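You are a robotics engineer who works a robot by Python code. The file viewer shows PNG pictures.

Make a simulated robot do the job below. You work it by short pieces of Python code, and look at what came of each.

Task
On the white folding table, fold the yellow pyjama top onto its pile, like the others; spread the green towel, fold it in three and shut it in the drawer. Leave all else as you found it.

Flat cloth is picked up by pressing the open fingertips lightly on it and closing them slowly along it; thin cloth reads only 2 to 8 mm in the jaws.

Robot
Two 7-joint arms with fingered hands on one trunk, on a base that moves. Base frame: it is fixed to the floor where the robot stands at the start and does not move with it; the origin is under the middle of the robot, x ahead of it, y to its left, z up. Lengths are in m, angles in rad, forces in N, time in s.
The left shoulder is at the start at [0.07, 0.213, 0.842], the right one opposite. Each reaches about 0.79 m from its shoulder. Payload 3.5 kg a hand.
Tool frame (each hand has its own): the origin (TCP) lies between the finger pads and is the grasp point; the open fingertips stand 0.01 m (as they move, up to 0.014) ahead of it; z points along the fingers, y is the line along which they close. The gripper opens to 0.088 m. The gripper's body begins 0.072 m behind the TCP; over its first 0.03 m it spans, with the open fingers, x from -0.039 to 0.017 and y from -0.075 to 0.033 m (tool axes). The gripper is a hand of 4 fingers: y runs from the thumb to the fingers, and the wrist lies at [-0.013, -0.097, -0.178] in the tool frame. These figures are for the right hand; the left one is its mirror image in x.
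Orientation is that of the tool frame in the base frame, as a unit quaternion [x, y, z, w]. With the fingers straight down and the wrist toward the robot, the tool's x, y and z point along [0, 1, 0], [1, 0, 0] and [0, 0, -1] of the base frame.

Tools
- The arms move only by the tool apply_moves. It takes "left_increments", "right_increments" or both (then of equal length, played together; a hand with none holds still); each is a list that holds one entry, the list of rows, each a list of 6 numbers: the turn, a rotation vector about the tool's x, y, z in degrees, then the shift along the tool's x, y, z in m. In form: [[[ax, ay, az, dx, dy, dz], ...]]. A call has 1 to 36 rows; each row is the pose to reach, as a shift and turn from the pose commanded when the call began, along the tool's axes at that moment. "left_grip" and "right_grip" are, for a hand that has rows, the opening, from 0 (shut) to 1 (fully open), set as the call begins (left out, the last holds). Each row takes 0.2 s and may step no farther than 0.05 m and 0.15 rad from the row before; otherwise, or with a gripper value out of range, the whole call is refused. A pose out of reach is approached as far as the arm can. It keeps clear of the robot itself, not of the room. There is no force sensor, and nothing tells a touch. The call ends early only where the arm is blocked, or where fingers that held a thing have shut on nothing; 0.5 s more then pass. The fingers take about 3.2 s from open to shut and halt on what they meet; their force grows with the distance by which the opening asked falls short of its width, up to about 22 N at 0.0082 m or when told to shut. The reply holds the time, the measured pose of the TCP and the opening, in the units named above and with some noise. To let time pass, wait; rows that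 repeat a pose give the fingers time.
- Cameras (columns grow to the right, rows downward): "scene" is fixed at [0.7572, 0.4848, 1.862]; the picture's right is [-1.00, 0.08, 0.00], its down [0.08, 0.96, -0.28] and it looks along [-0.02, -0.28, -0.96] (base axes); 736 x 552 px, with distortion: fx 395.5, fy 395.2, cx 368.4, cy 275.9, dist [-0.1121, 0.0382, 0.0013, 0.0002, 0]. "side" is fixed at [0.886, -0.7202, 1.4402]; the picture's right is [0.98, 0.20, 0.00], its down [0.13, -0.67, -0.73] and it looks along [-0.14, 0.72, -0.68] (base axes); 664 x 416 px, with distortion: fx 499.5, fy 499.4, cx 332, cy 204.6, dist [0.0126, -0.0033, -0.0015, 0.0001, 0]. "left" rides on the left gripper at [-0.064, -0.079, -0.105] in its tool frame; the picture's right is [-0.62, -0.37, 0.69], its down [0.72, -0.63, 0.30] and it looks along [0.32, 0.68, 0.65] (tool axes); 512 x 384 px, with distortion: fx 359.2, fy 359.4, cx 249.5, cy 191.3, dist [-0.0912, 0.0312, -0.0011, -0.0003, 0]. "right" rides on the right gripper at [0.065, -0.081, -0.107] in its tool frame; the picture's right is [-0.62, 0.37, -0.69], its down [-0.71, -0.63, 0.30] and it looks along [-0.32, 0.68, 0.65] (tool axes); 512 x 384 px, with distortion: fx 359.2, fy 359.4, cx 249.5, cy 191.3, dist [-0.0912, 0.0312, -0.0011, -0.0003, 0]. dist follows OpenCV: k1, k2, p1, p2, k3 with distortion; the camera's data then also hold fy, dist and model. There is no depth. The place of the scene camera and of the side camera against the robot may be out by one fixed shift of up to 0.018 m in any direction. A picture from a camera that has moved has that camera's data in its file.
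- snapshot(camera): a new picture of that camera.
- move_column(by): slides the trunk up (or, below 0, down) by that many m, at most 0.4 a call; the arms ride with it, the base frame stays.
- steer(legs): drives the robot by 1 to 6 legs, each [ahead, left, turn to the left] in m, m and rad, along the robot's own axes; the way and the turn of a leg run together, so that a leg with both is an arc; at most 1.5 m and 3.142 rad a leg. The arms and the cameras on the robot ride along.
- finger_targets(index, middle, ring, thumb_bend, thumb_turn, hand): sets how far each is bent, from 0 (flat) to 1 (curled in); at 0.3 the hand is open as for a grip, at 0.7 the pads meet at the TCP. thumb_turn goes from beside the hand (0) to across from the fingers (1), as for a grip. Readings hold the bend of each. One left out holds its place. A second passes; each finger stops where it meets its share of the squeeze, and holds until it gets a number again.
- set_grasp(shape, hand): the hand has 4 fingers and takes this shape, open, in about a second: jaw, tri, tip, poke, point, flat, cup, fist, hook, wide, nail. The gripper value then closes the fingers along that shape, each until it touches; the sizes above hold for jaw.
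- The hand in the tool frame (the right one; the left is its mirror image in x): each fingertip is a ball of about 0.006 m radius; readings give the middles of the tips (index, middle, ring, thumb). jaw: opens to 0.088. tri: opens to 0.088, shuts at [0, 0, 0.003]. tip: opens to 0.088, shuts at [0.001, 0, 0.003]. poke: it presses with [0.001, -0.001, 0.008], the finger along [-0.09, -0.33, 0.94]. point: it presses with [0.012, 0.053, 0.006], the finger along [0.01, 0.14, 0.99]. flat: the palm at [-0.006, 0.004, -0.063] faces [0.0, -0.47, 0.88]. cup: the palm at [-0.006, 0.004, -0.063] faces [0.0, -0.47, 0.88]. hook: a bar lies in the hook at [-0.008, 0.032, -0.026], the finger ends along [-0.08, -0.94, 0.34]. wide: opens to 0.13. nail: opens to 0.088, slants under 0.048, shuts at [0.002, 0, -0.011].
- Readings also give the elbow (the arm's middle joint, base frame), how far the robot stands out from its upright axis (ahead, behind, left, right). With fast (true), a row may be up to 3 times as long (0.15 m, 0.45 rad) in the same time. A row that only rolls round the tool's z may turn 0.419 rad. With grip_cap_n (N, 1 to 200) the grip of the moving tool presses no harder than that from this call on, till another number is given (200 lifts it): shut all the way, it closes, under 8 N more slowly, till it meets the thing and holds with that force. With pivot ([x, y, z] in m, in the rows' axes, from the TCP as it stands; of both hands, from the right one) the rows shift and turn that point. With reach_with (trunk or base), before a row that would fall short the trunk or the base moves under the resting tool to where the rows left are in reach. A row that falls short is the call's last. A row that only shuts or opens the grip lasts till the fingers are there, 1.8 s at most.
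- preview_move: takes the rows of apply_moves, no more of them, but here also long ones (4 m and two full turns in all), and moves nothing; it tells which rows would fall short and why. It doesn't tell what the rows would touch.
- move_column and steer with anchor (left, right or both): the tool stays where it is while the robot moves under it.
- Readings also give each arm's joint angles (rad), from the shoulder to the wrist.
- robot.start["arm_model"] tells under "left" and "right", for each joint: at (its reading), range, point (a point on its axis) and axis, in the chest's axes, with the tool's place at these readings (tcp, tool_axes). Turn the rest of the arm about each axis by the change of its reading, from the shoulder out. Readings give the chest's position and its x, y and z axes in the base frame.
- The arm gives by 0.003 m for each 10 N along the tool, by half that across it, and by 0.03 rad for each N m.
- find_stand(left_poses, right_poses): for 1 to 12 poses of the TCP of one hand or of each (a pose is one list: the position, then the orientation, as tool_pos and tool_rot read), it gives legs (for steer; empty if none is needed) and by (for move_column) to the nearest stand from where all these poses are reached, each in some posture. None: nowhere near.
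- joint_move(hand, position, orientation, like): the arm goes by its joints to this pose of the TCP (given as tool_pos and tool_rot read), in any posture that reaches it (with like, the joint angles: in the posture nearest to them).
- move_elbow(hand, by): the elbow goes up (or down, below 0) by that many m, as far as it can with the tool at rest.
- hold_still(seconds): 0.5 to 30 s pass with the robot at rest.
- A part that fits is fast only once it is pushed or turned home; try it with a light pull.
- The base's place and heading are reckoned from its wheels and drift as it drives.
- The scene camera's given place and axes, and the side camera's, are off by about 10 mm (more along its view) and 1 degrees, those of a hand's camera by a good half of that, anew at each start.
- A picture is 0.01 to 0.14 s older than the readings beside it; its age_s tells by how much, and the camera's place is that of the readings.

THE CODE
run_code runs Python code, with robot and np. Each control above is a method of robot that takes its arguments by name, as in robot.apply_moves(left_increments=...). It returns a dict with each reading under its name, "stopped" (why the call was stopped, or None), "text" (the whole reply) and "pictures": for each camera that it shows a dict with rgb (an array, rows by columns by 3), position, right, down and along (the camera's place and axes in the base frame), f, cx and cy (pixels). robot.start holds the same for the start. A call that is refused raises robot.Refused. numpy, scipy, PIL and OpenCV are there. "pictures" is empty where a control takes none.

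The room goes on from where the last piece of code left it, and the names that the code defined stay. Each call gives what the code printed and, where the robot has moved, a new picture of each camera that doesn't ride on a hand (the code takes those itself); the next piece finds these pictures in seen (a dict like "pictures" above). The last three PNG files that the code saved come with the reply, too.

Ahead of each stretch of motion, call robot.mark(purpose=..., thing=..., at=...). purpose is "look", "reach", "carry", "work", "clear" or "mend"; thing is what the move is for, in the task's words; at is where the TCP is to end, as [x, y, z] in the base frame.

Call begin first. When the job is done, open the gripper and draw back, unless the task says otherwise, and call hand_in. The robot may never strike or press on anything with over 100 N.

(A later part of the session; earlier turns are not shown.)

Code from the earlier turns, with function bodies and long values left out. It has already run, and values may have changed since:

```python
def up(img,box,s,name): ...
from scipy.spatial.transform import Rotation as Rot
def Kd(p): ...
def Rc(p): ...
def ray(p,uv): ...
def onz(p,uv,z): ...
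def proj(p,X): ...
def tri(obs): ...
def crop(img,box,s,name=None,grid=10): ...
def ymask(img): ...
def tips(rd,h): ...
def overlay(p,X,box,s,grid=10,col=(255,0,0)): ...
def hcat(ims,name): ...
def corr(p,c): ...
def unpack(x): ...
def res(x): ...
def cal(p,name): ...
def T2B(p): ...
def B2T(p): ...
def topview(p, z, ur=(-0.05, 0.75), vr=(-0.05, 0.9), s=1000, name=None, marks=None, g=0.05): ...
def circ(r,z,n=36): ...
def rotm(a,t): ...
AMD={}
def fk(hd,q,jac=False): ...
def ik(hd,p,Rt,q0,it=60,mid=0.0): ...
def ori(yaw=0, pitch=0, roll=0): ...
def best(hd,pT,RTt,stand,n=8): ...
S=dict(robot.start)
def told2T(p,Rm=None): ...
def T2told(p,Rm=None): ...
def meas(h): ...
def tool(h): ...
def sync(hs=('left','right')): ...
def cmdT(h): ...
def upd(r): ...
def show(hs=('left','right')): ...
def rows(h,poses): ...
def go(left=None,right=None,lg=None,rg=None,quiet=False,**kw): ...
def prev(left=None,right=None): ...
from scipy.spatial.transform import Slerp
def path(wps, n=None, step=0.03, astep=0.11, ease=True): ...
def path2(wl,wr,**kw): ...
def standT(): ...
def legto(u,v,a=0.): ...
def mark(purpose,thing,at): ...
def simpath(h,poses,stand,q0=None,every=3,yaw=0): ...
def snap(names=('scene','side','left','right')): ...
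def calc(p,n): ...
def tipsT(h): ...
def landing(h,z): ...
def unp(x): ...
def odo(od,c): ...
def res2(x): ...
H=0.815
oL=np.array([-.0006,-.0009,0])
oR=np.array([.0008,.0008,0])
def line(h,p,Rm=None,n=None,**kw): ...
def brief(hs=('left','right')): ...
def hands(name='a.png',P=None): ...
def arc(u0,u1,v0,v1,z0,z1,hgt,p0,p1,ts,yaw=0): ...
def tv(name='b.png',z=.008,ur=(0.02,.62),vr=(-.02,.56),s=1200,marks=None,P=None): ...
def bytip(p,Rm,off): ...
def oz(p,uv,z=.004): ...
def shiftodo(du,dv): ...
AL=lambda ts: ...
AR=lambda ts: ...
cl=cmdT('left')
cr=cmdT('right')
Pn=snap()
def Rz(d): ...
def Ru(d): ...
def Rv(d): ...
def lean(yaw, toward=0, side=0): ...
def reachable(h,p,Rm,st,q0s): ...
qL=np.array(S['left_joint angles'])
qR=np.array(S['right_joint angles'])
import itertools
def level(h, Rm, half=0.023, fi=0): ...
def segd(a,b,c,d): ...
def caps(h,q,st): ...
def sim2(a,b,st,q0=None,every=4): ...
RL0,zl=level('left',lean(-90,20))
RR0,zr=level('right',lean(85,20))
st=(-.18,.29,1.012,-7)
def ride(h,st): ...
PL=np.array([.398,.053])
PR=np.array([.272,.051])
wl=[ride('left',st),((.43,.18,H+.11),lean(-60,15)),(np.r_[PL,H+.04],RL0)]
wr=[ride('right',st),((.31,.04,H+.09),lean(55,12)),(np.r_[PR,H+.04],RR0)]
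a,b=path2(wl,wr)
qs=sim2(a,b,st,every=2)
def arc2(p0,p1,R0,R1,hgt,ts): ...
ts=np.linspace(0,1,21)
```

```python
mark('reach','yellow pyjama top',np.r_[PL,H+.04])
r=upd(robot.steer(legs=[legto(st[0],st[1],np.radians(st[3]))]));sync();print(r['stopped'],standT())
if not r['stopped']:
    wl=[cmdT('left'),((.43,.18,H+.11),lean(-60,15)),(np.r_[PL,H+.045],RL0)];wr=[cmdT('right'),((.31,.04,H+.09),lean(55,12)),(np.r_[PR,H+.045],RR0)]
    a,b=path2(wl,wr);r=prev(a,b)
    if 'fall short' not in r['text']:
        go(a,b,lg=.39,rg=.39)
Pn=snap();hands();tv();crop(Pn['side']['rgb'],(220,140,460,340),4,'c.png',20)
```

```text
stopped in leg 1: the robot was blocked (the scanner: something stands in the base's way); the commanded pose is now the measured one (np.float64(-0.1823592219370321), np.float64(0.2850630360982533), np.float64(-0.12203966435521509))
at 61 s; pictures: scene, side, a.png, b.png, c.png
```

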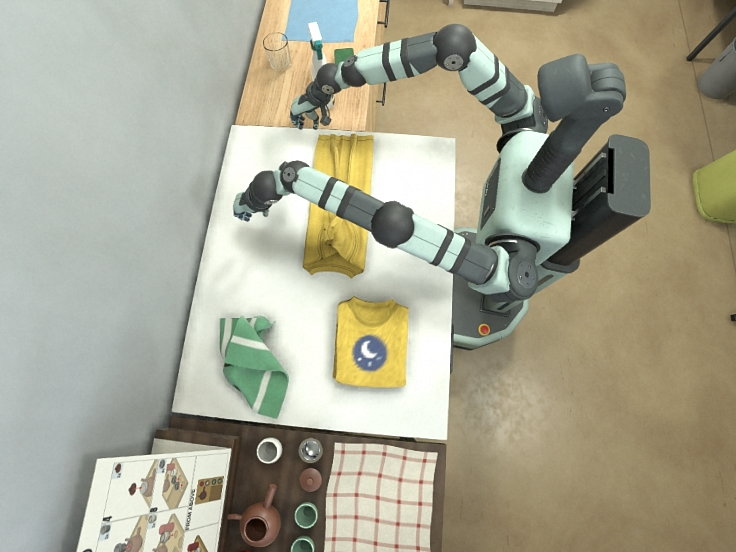

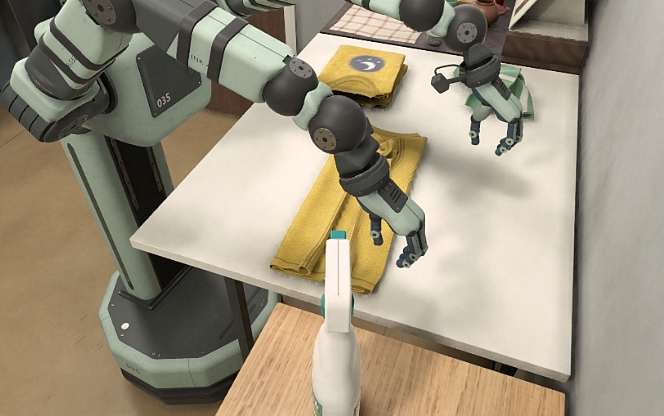

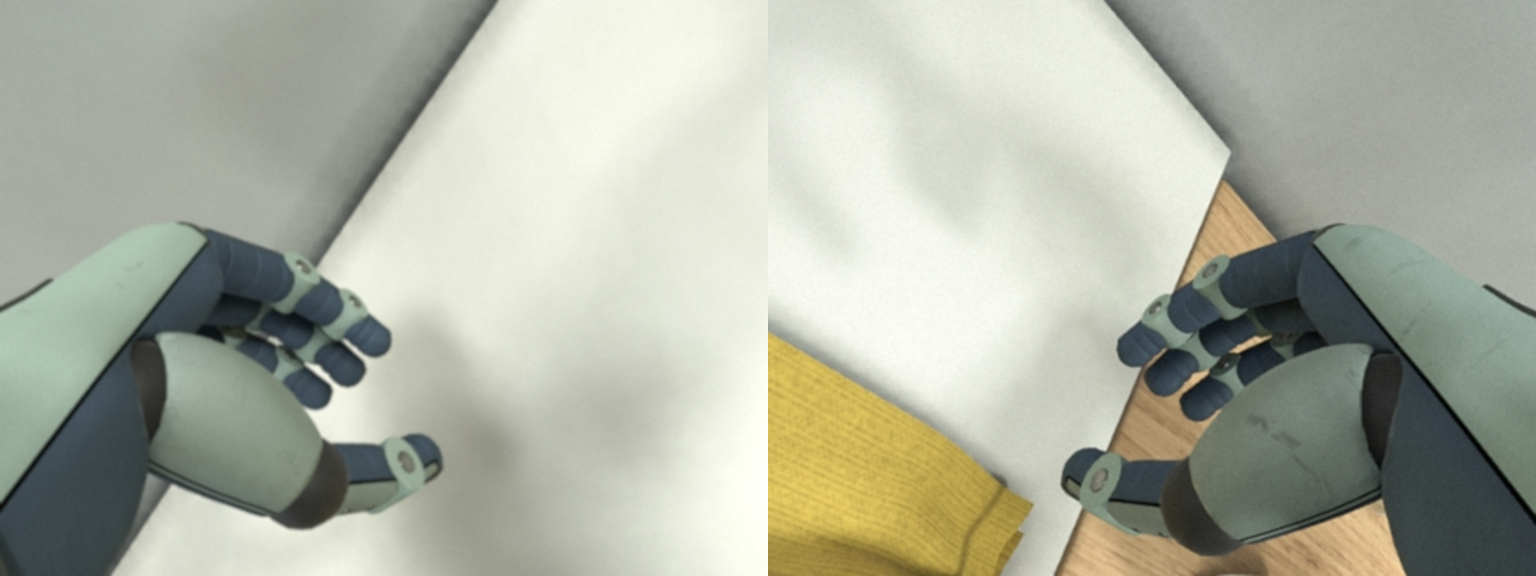

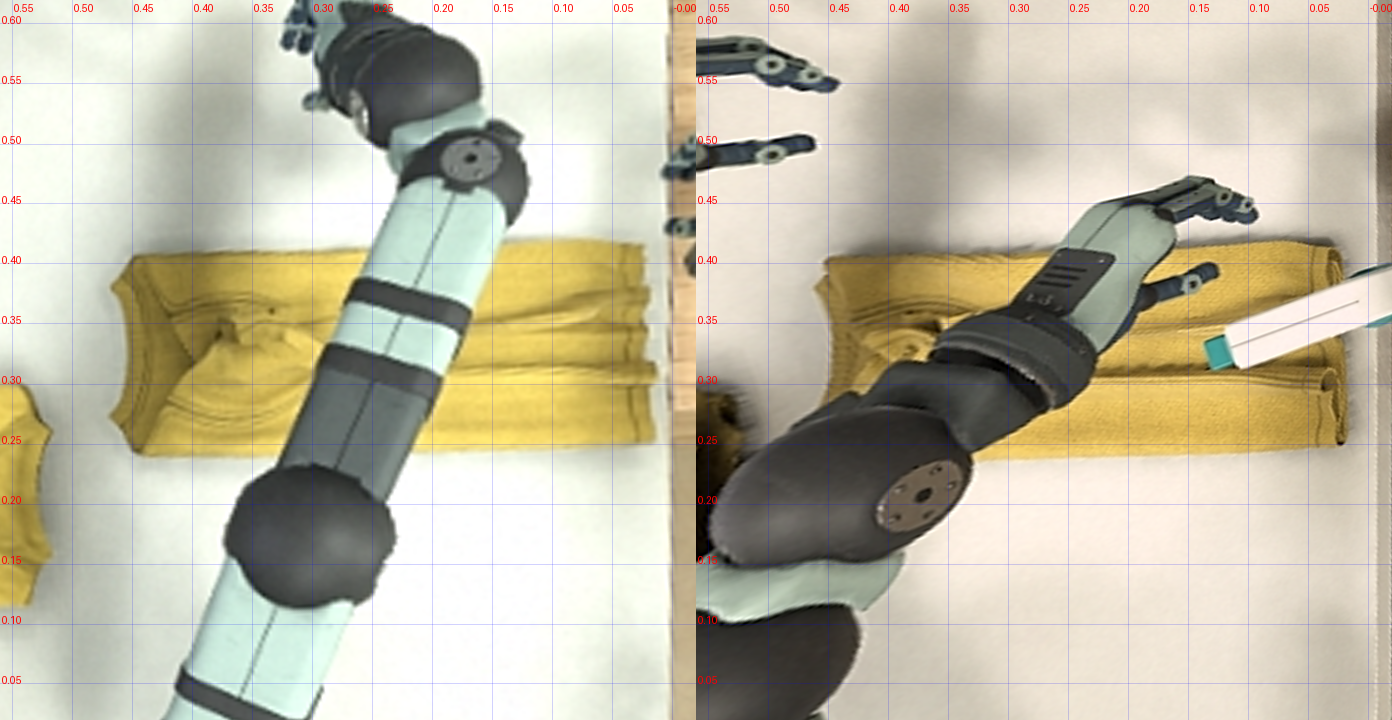

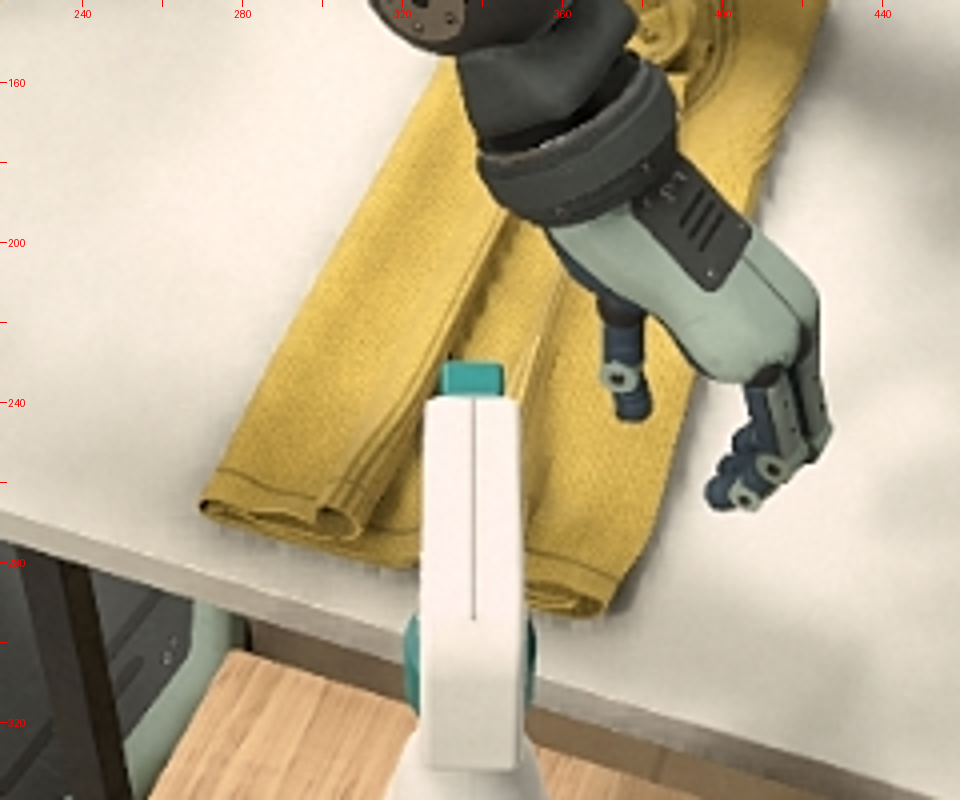

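```python
l6=calc(Pn['left'],'left');r6=calc(Pn['right'],'right');SDn=cal(Pn['side'],'side');SCn=cal(Pn['scene'],'scene')
print('R corner',oz(r6,[(308.3,101.3)],0),'right edge',oz(r6,[(193,380),(240,266),(300,121)],0))
print('L far edge',oz(l6,[(330,2),(214,172),(76,382)],0))
def tipview(p,h,s=8,w=35):
    T=T2B(tipsT(h))+(oL if h=='left' else oR);c=proj(p,T).mean(0).astype(int)
    H_,W_=p['rgb'].shape[:2];x0=int(np.clip(c[0]-w,0,W_-2*w));y0=int(np.clip(c[1]-w,0,H_-2*w))
    return overlay(p,T,(x0,y0,x0+2*w,y0+2*w),s)
hcat([tipview(SDn,'left'),tipview(SDn,'right')],'a.png');hcat([tipview(SCn,'left'),tipview(SCn,'right')],'b.png')
hcat([topview(r6,H,(.3,.74),(-.04,.2),1800,g=.02),topview(SDn,H,(.3,.74),(-.04,.2),1800,g=.02)],'c.png')
```

```text
R corner [[0.6958 0.0008 0.815 ]] right edge [[ 0.4017 -0.0024  0.815 ]
 [ 0.4857 -0.0011  0.815 ]
 [ 0.6604  0.0007  0.815 ]]
L far edge [[0.7012 0.1818 0.815 ]
 [0.7018 0.3675 0.815 ]
 [0.6994 0.694  0.815 ]]
at 61 s; pictures: a.png, b.png, c.png
```

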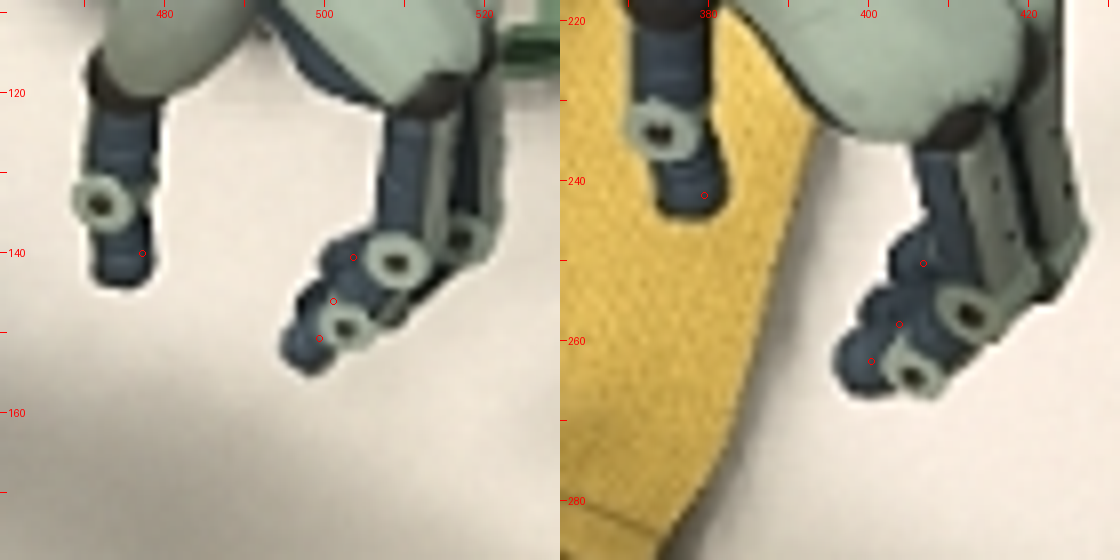

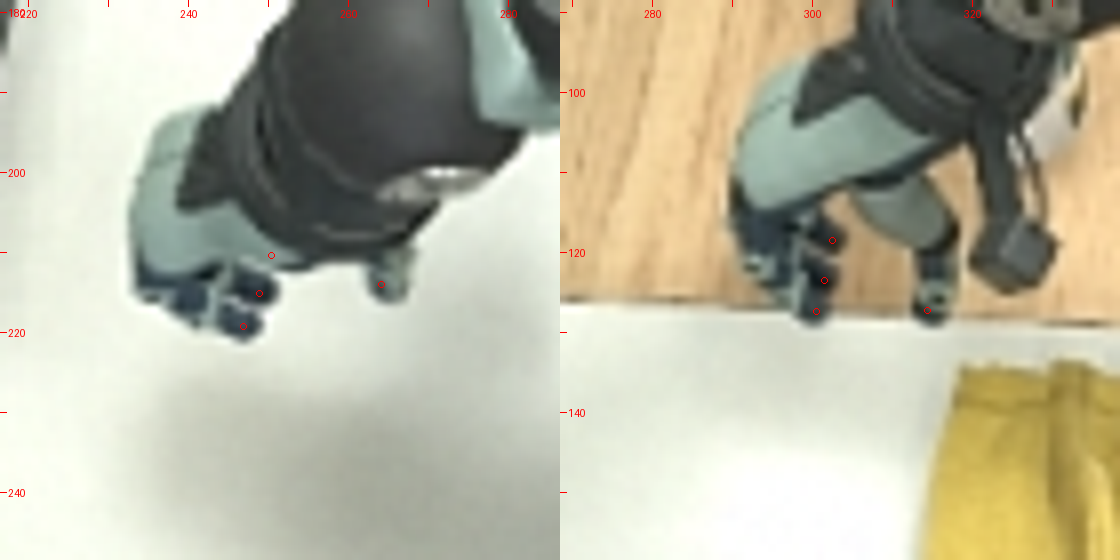

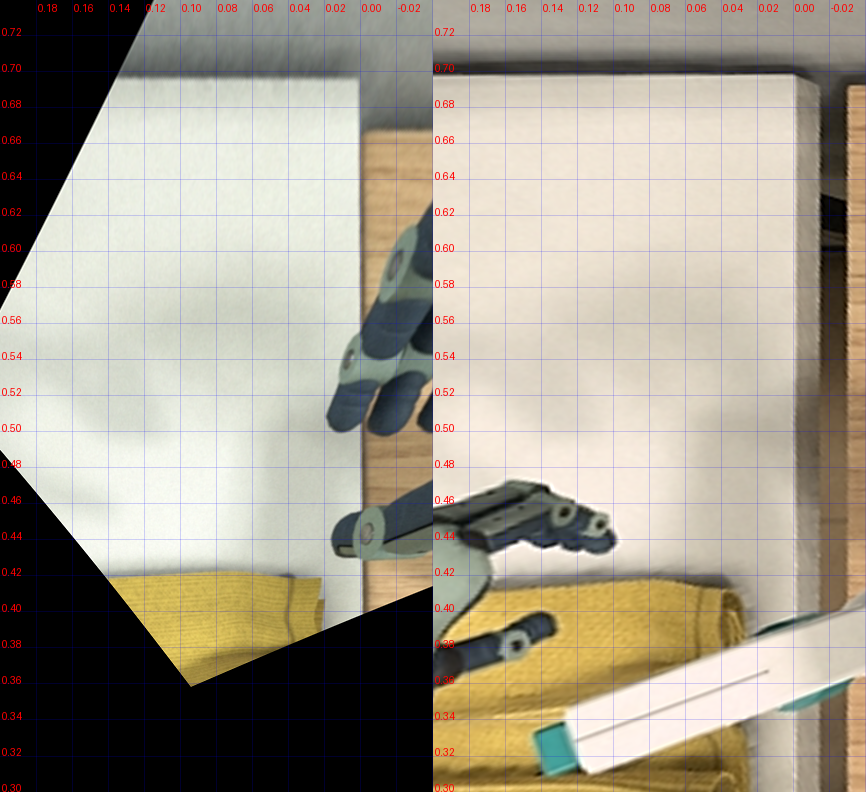

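```python
shiftodo(-.0015,0)
mark('reach','yellow pyjama top',np.r_[PL,H+.04])
wl=[cmdT('left'),((.43,.18,H+.11),lean(-60,15)),(np.r_[PL,H+.04],RL0)];wr=[cmdT('right'),((.31,.04,H+.09),lean(55,12)),(np.r_[PR,H+.04],RR0)]
a,b=path2(wl,wr);r=prev(a,b)
if 'fall short' not in r['text']:
    go(a,b,lg=.39,rg=.39)
Pn=snap()
def handsL(name='a.png',z=.008):
    ims=[]
    for h in('left','right'):
        im=overlay(calc(Pn[h],h),landing(h,H+z)[4:]+(oL if h=='left' else oR),(0,0,512,384),2,0).resize((768,576));ims.append(im)
    hcat(ims,name)
handsL();crop(Pn['side']['rgb'],(220,140,460,340),4,'c.png',20)
```

```text
every row is in reach
left fingertips at the last pose, as now bent (base frame): [[0.828, -0.253, 0.85], [0.841, -0.254, 0.856], [0.853, -0.257, 0.863], [0.84, -0.213, 0.851]]
right fingertips at the last pose, as now bent (base frame): [[0.712, -0.193, 0.851], [0.725, -0.196, 0.856], [0.737, -0.199, 0.864], [0.707, -0.234, 0.851]]
t 66.3 stopped None
left at [0.3985 0.0533 0.8546] dev mm [ 0.5  0.3 -0.4] rot dev [-0.2  0.1  0.1] open 0.0333 bend [0.54, 0.54, 0.54, 0.55, 1.0]
    tips [[-0.0051, 0.0228, 0.0038], [0.0089, 0.0232, 0.0029], [0.0227, 0.0238, -0.0004], [0.0003, -0.0241, 0.0017]] q [2.03, -0.241, 0.679, 0.981, 0.037, -0.456, -1.241] elbow [0.1588 0.3683 1.117 ]
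right at [0.2719 0.0506 0.8542] dev mm [-0.1 -0.4 -0.8] rot dev [-0.  0.  0.] open 0.0335 bend [0.54, 0.55, 0.54, 0.55, 1.0]
    tips [[0.0046, 0.0231, 0.0036], [-0.0096, 0.0232, 0.003], [-0.0234, 0.0238, 0.0006], [0.0, -0.0239, 0.002]] q [2.559, 0.279, -0.194, 1.944, -0.719, -0.417, -1.696] elbow [ 0.0244 -0.0432  1.2319]
at 66 s; pictures: scene, side, a.png, c.png
```

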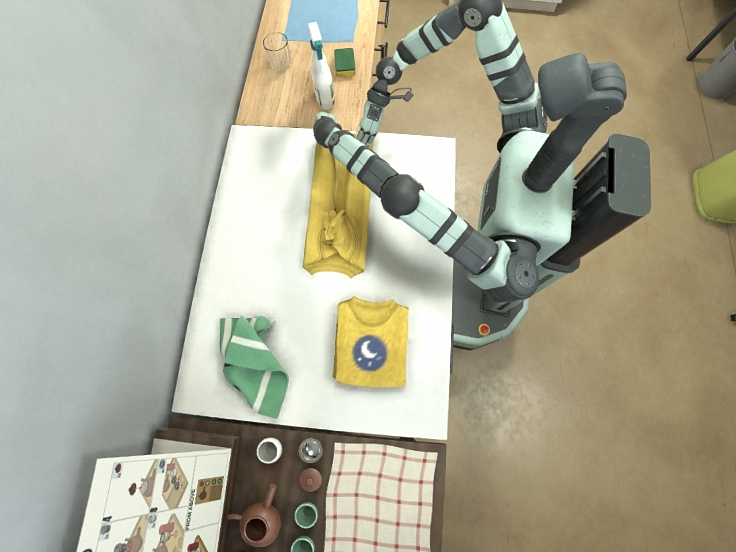

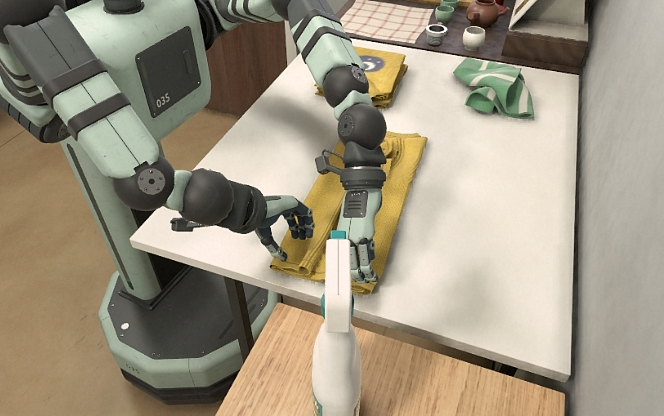

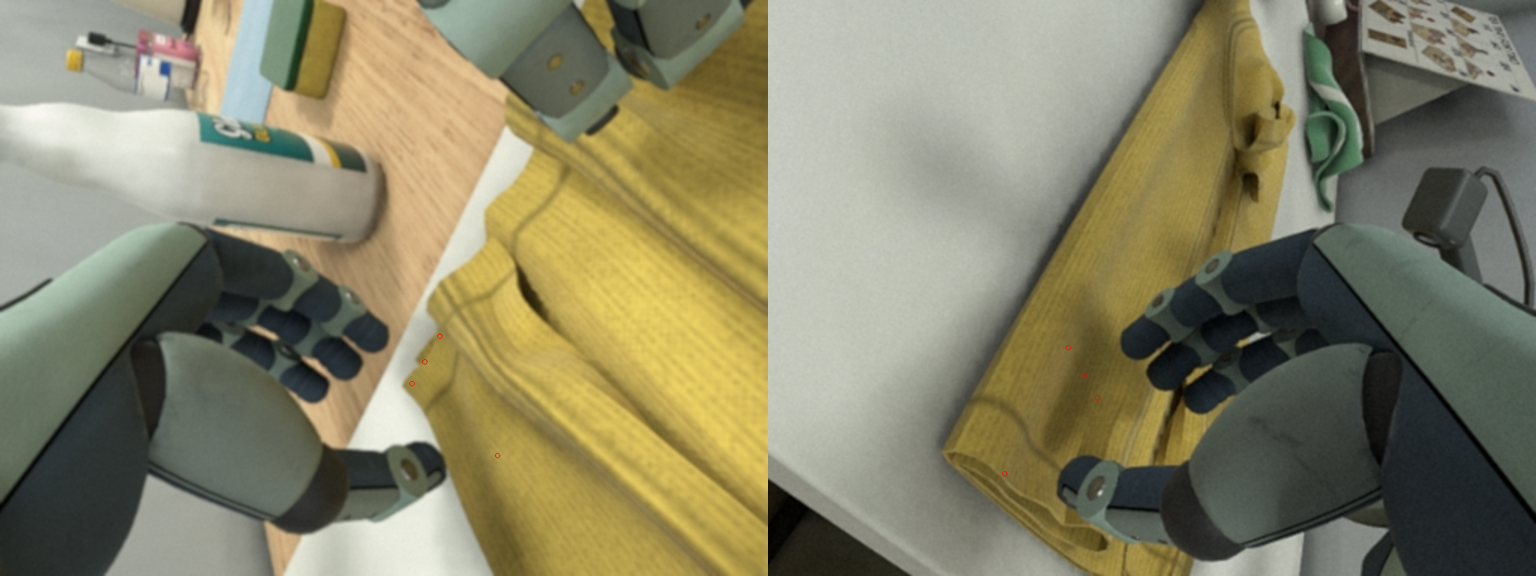

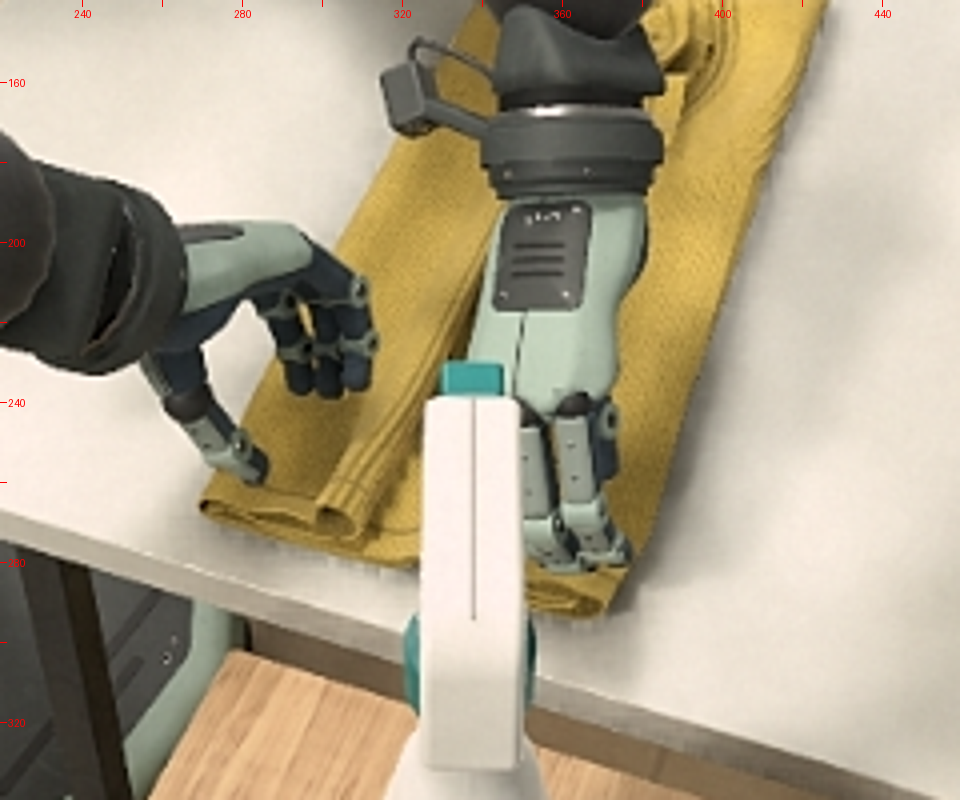

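```python
PL=np.array([.400,.055]);PR=np.array([.272,.053])
mark('reach','yellow pyjama top',np.r_[PL,H+.013])
go(line('left',np.r_[PL,H+.017],n=4),line('right',np.r_[PR,H+.017],n=4),quiet=True);brief()
go(line('left',np.r_[PL,H+.013],n=2),line('right',np.r_[PR,H+.013],n=2),quiet=True);brief()
Pn=snap();hands()
```

```text
left cmd z-H 0.0170 dev [0.1 0.2 0.3] rot [-0.2  0.1  0. ] open 0.0335 tips z [ 3.8  2.9 -0.4  1.7] y [ 22.8  23.2  23.8 -24.1] chest 1.0123
right cmd z-H 0.0170 dev [0.  0.1 0.5] rot [-0.  0.  0.] open 0.0337 tips z [2.7 3.  0.6 2. ] y [ 23.3  23.2  23.8 -23.9] chest 1.0123
left cmd z-H 0.0130 dev [-0.1  0.1  2.5] rot [-0.2 -0.1  0. ] open 0.0336 tips z [ 3.8  2.9 -0.4  1.9] y [ 22.8  23.2  23.8 -24.1] chest 1.0124
right cmd z-H 0.0130 dev [-0.4  0.5  3. ] rot [-0.2 -0.2  0.1] open 0.0344 tips z [2.7 3.  0.6 1.7] y [ 23.3  23.2  23.8 -23.9] chest 1.0124
at 68 s; pictures: scene, side, a.png
```

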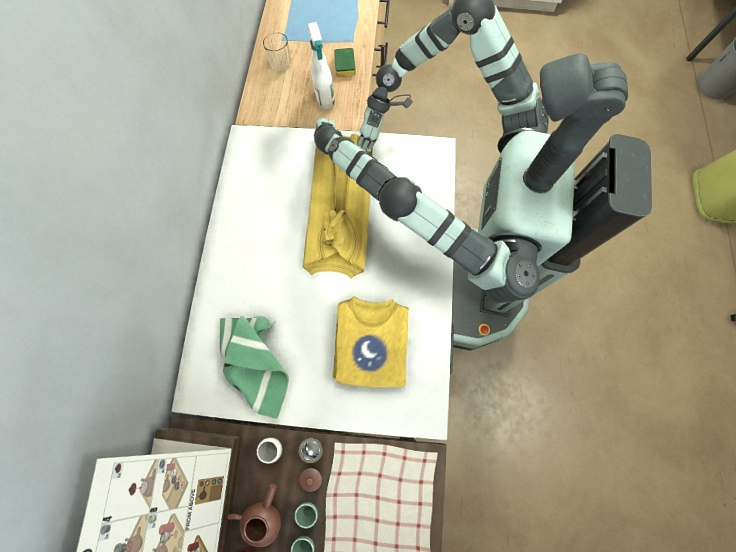

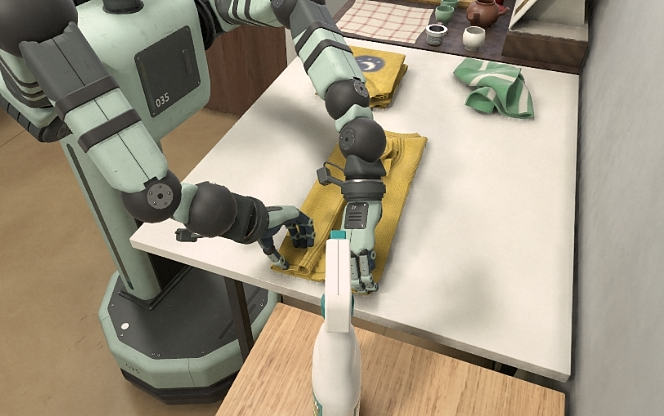

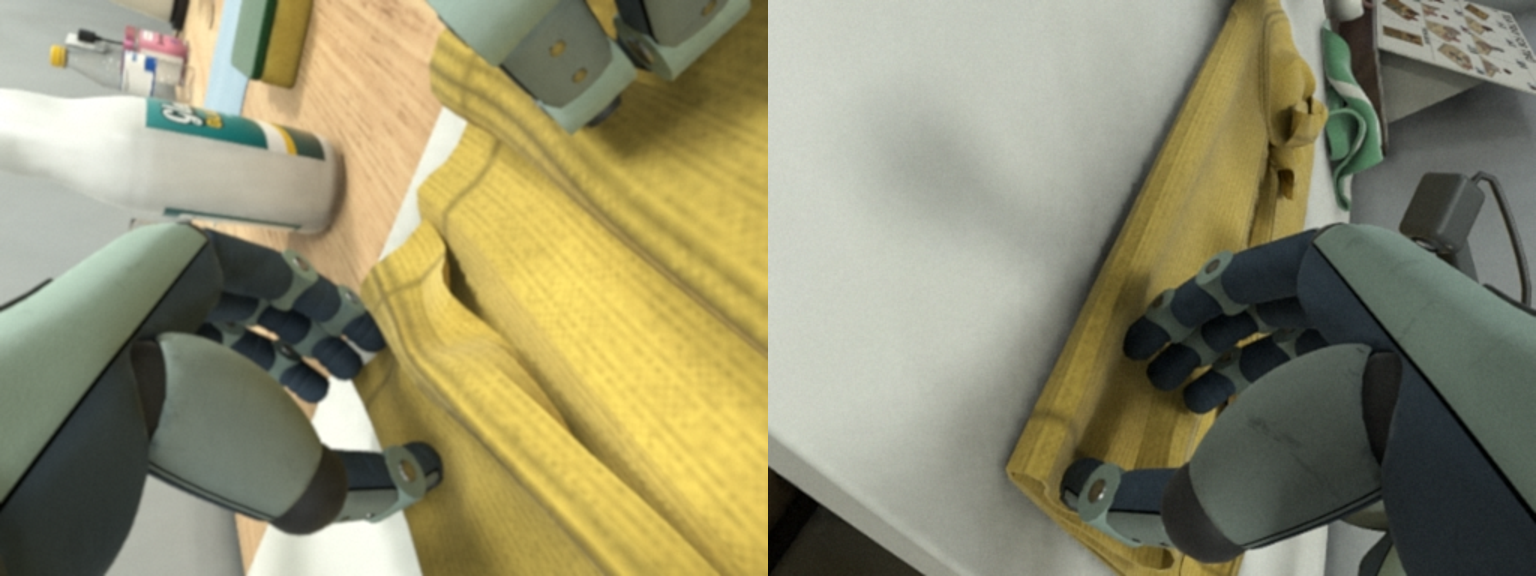

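```python
mark('work','yellow pyjama top',(.386,.405,H+.038))
a=line('left',(PL[0],PL[1]+.015,H+.013),n=6,ease=False);b=line('right',(PR[0],PR[1]+.019,H+.013),n=6,ease=False)
go(a+[a[-1]]*2,b+[b[-1]]*2,lg=0,rg=0,quiet=True);brief()
Pn=snap();hands()
cl=cmdT('left');cr=cmdT('right')
AL=lambda ts:arc2(cl[0],(.386,.402,H+.038),cl[1],lean(-90,20,10),.10,ts)
AR=lambda ts:arc2(cr[0],(.260,.405,H+.038),cr[1],lean(85,20,5),.10,ts)
r=prev(AL(np.linspace(0,1,21)[1:]),AR(np.linspace(0,1,21)[1:]))
ts=np.linspace(0,.3,8)[1:]
go(AL(ts),AR(ts),quiet=True);brief()
Pn=snap();hands('b.png');crop(Pn['side']['rgb'],(220,100,460,330),4,'c.png',20)
```

```text
left cmd z-H 0.0130 dev [ 0.  -0.1  3.3] rot [-0.  -0.2  0.1] open 0.0 tips z [3.1 4.8 0.9 3.8] y [ 7.5  4.1 -1.7 -6.4] chest 1.0124
right cmd z-H 0.0130 dev [ 0.4 -0.   3.3] rot [-0.2 -0.2  0.1] open 0.0 tips z [2.8 5.  0.9 4. ] y [  2.6   3.1  -0.9 -12.4] chest 1.0124
every row is in reach
left fingertips at the last pose, as now bent (base frame): [[0.879, 0.105, 0.849], [0.895, 0.107, 0.853], [0.905, 0.112, 0.859], [0.886, 0.118, 0.848]]
right fingertips at the last pose, as now bent (base frame): [[0.756, 0.14, 0.848], [0.768, 0.138, 0.851], [0.78, 0.131, 0.86], [0.759, 0.125, 0.85]]
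left cmd z-H 0.0991 dev [ 0.2  0.2 -1.3] rot [ 0.  -0.1 -0.2] open 0.0 tips z [4.3 4.  0.9 3.1] y [ 8.1  2.4 -1.7 -3.8] chest 1.012
right cmd z-H 0.0991 dev [ 0.3 -0.3 -0.7] rot [ 0.2  0.  -0.1] open 0.0 tips z [2.9 5.  0.9 3.8] y [  1.3   3.1  -0.9 -12. ] chest 1.012
at 73 s; pictures: scene, side, a.png, b.png, c.png
```

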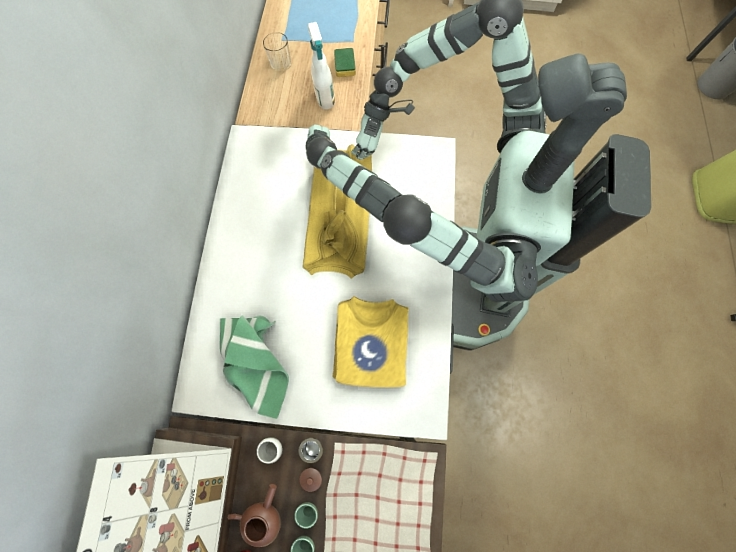

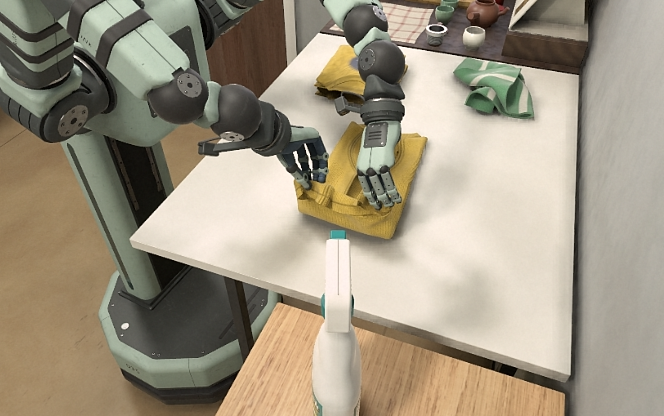

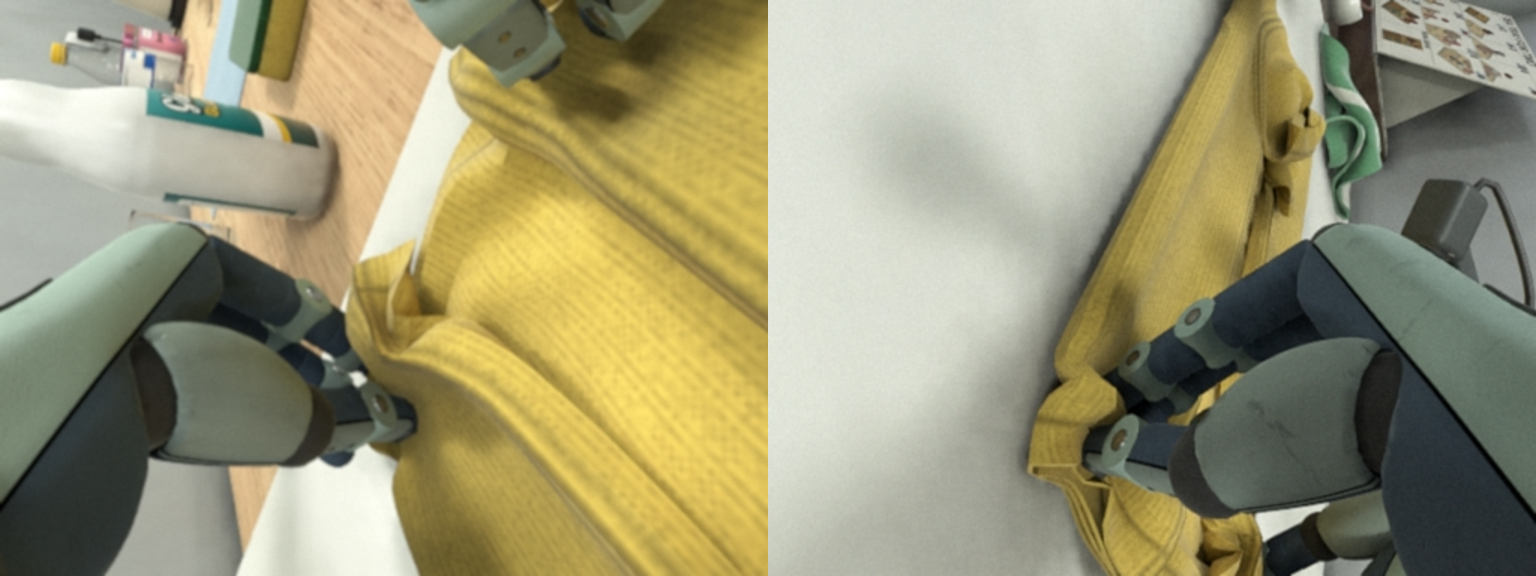

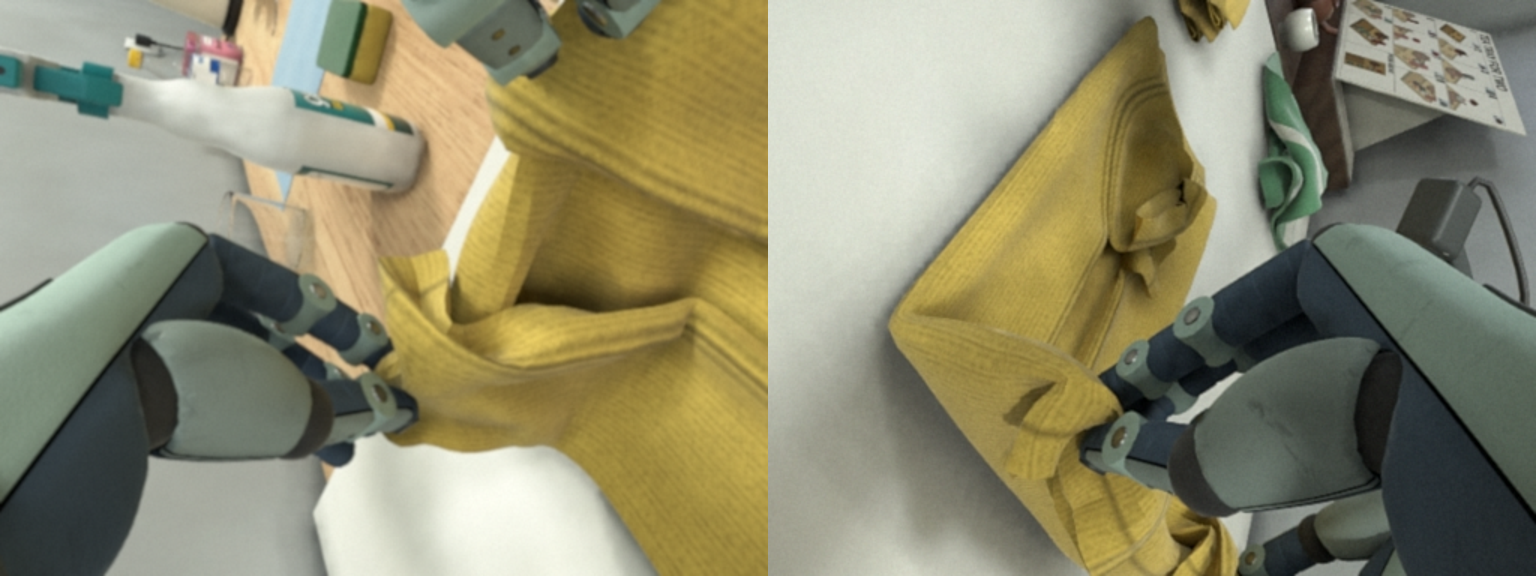

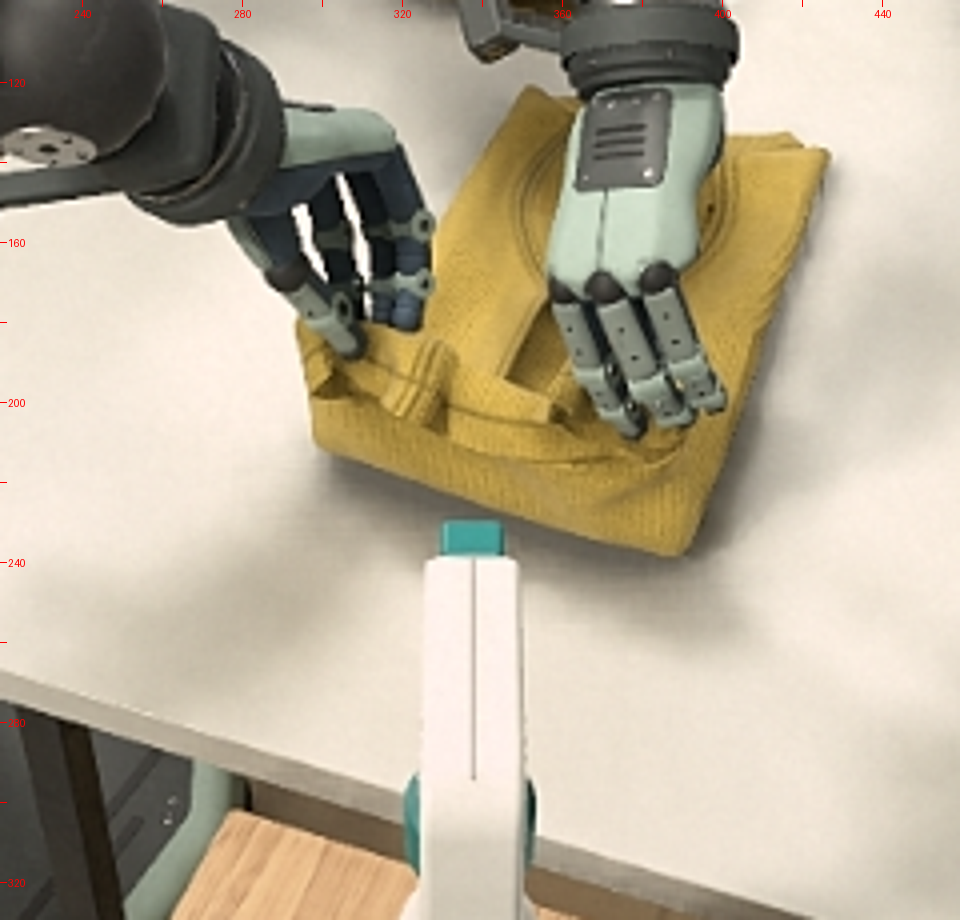

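```python
ts=np.linspace(.3,.85,14)[1:]
ex=lambda ps:[(p+[0,0,.018*np.sin(np.pi*(t-.3)/.55)],R_) for (p,R_),t in zip(ps,ts)]
go(ex(AL(ts)),ex(AR(ts)),quiet=True);brief()
Pn=snap();hands();tv(ur=(.15,.5),vr=(.1,.56),s=1500);crop(Pn['side']['rgb'],(270,50,470,250),4,'c.png',20)
```

```text
left cmd z-H 0.0820 dev [ 0.7  0.3 -0.2] rot [ 0.3 -0.  -0.3] open 0.0 tips z [4.3 4.  0.9 3.1] y [ 8.1  2.4 -1.7 -3.8] chest 1.0132
right cmd z-H 0.0820 dev [ 0.2 -0.3 -0.4] rot [-0.   0.  -0.1] open 0.0 tips z [2.9 5.  0.9 3.8] y [  1.3   3.1  -0.9 -12. ] chest 1.0132
at 77 s; pictures: scene, side, a.png, b.png, c.png
```

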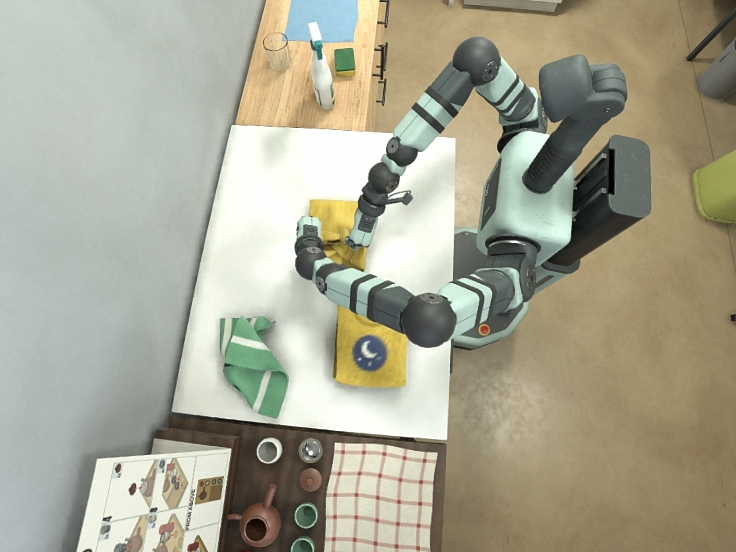

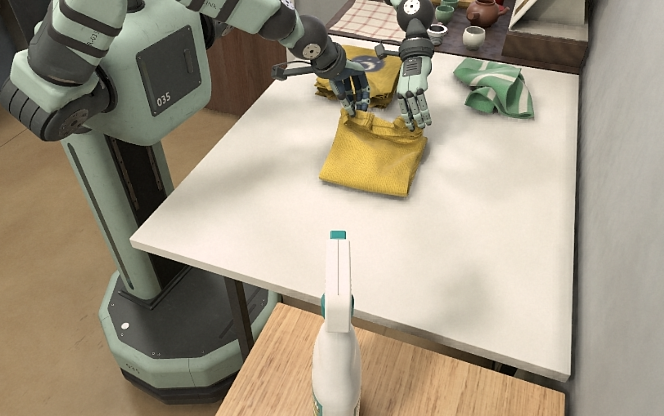

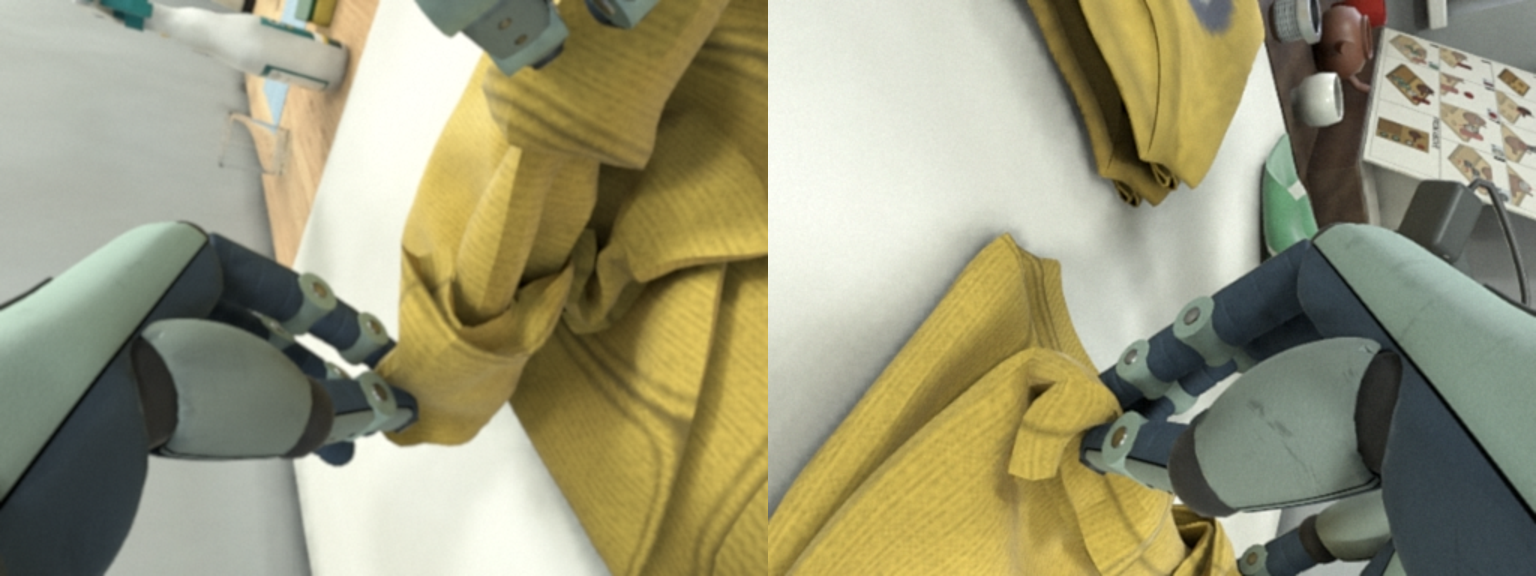

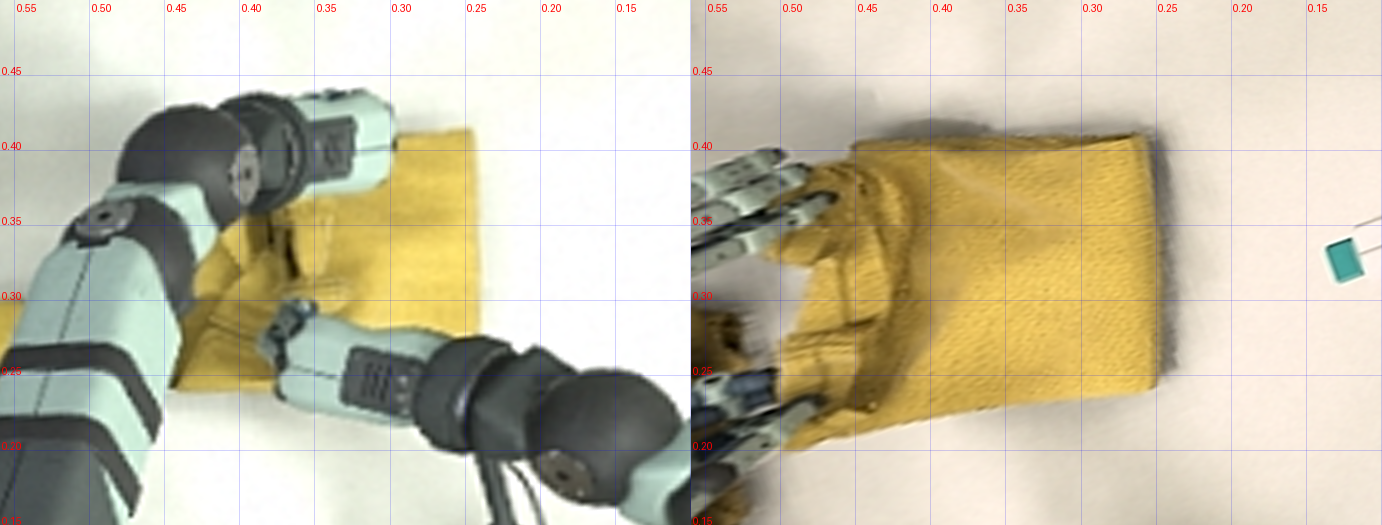

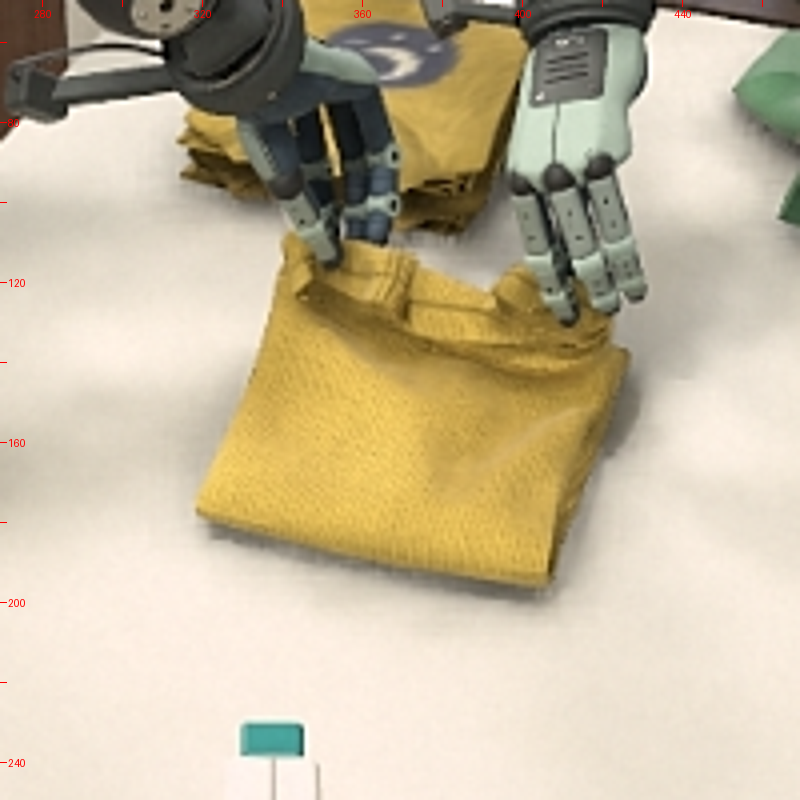

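```python
ts=np.linspace(.85,1,5)[1:]
a=AL(ts);b=AR(ts)
a=[(p+[0,.003*(i+1)/4,-.004*(i+1)/4],R_) for i,(p,R_) in enumerate(a)];b=[(p+[0,.003*(i+1)/4,-.004*(i+1)/4],R_) for i,(p,R_) in enumerate(b)]
go(a,b,quiet=True);brief()
mark('clear','yellow pyjama top',(.386,.415,H+.09))
cl=cmdT('left');cr=cmdT('right')
a=line('left',cl[0]+[0,.012,.001],n=6,ease=False);b=line('right',cr[0]+[0,.010,.001],n=6,ease=False)
a+=path([a[-1],(a[-1][0]+[0,.008,.025],cl[1]),(a[-1][0]+[0,.004,.055],cl[1])],n=6)
b+=path([b[-1],(b[-1][0]+[0,.008,.025],cr[1]),(b[-1][0]+[0,.004,.055],cr[1])],n=6)
go(a,b,lg=.5,rg=.5,quiet=True);brief()
Pn=snap();hands();tv(ur=(.15,.5),vr=(.1,.56),s=1500);crop(Pn['side']['rgb'],(290,70,460,220),5,'c.png',20)
```

```text
left cmd z-H 0.0340 dev [0.1 0.4 0.4] rot [0.1 0.1 0. ] open 0.0 tips z [4.3 4.  0.9 3.1] y [ 8.1  2.4 -1.7 -3.8] chest 1.0122
right cmd z-H 0.0340 dev [0.6 0.1 0. ] rot [-0.1  0.1  0.1] open 0.0 tips z [2.9 5.  0.9 3.8] y [  1.3   3.1  -0.9 -12. ] chest 1.0122
left cmd z-H 0.0900 dev [ 0.1  0.2 -0.1] rot [0.1 0.  0.2] open 0.0438 tips z [ 2.9  4.7 -0.4  1.9] y [ 28.   27.   29.6 -29.1] chest 1.0121
right cmd z-H 0.0900 dev [-0.  -0.1  0.2] rot [-0.   0.1  0.2] open 0.0435 tips z [4.2 2.6 0.2 2.3] y [ 27.9  28.4  29.4 -29.4] chest 1.0121
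at 81 s; pictures: scene, side, a.png, b.png, c.png
```

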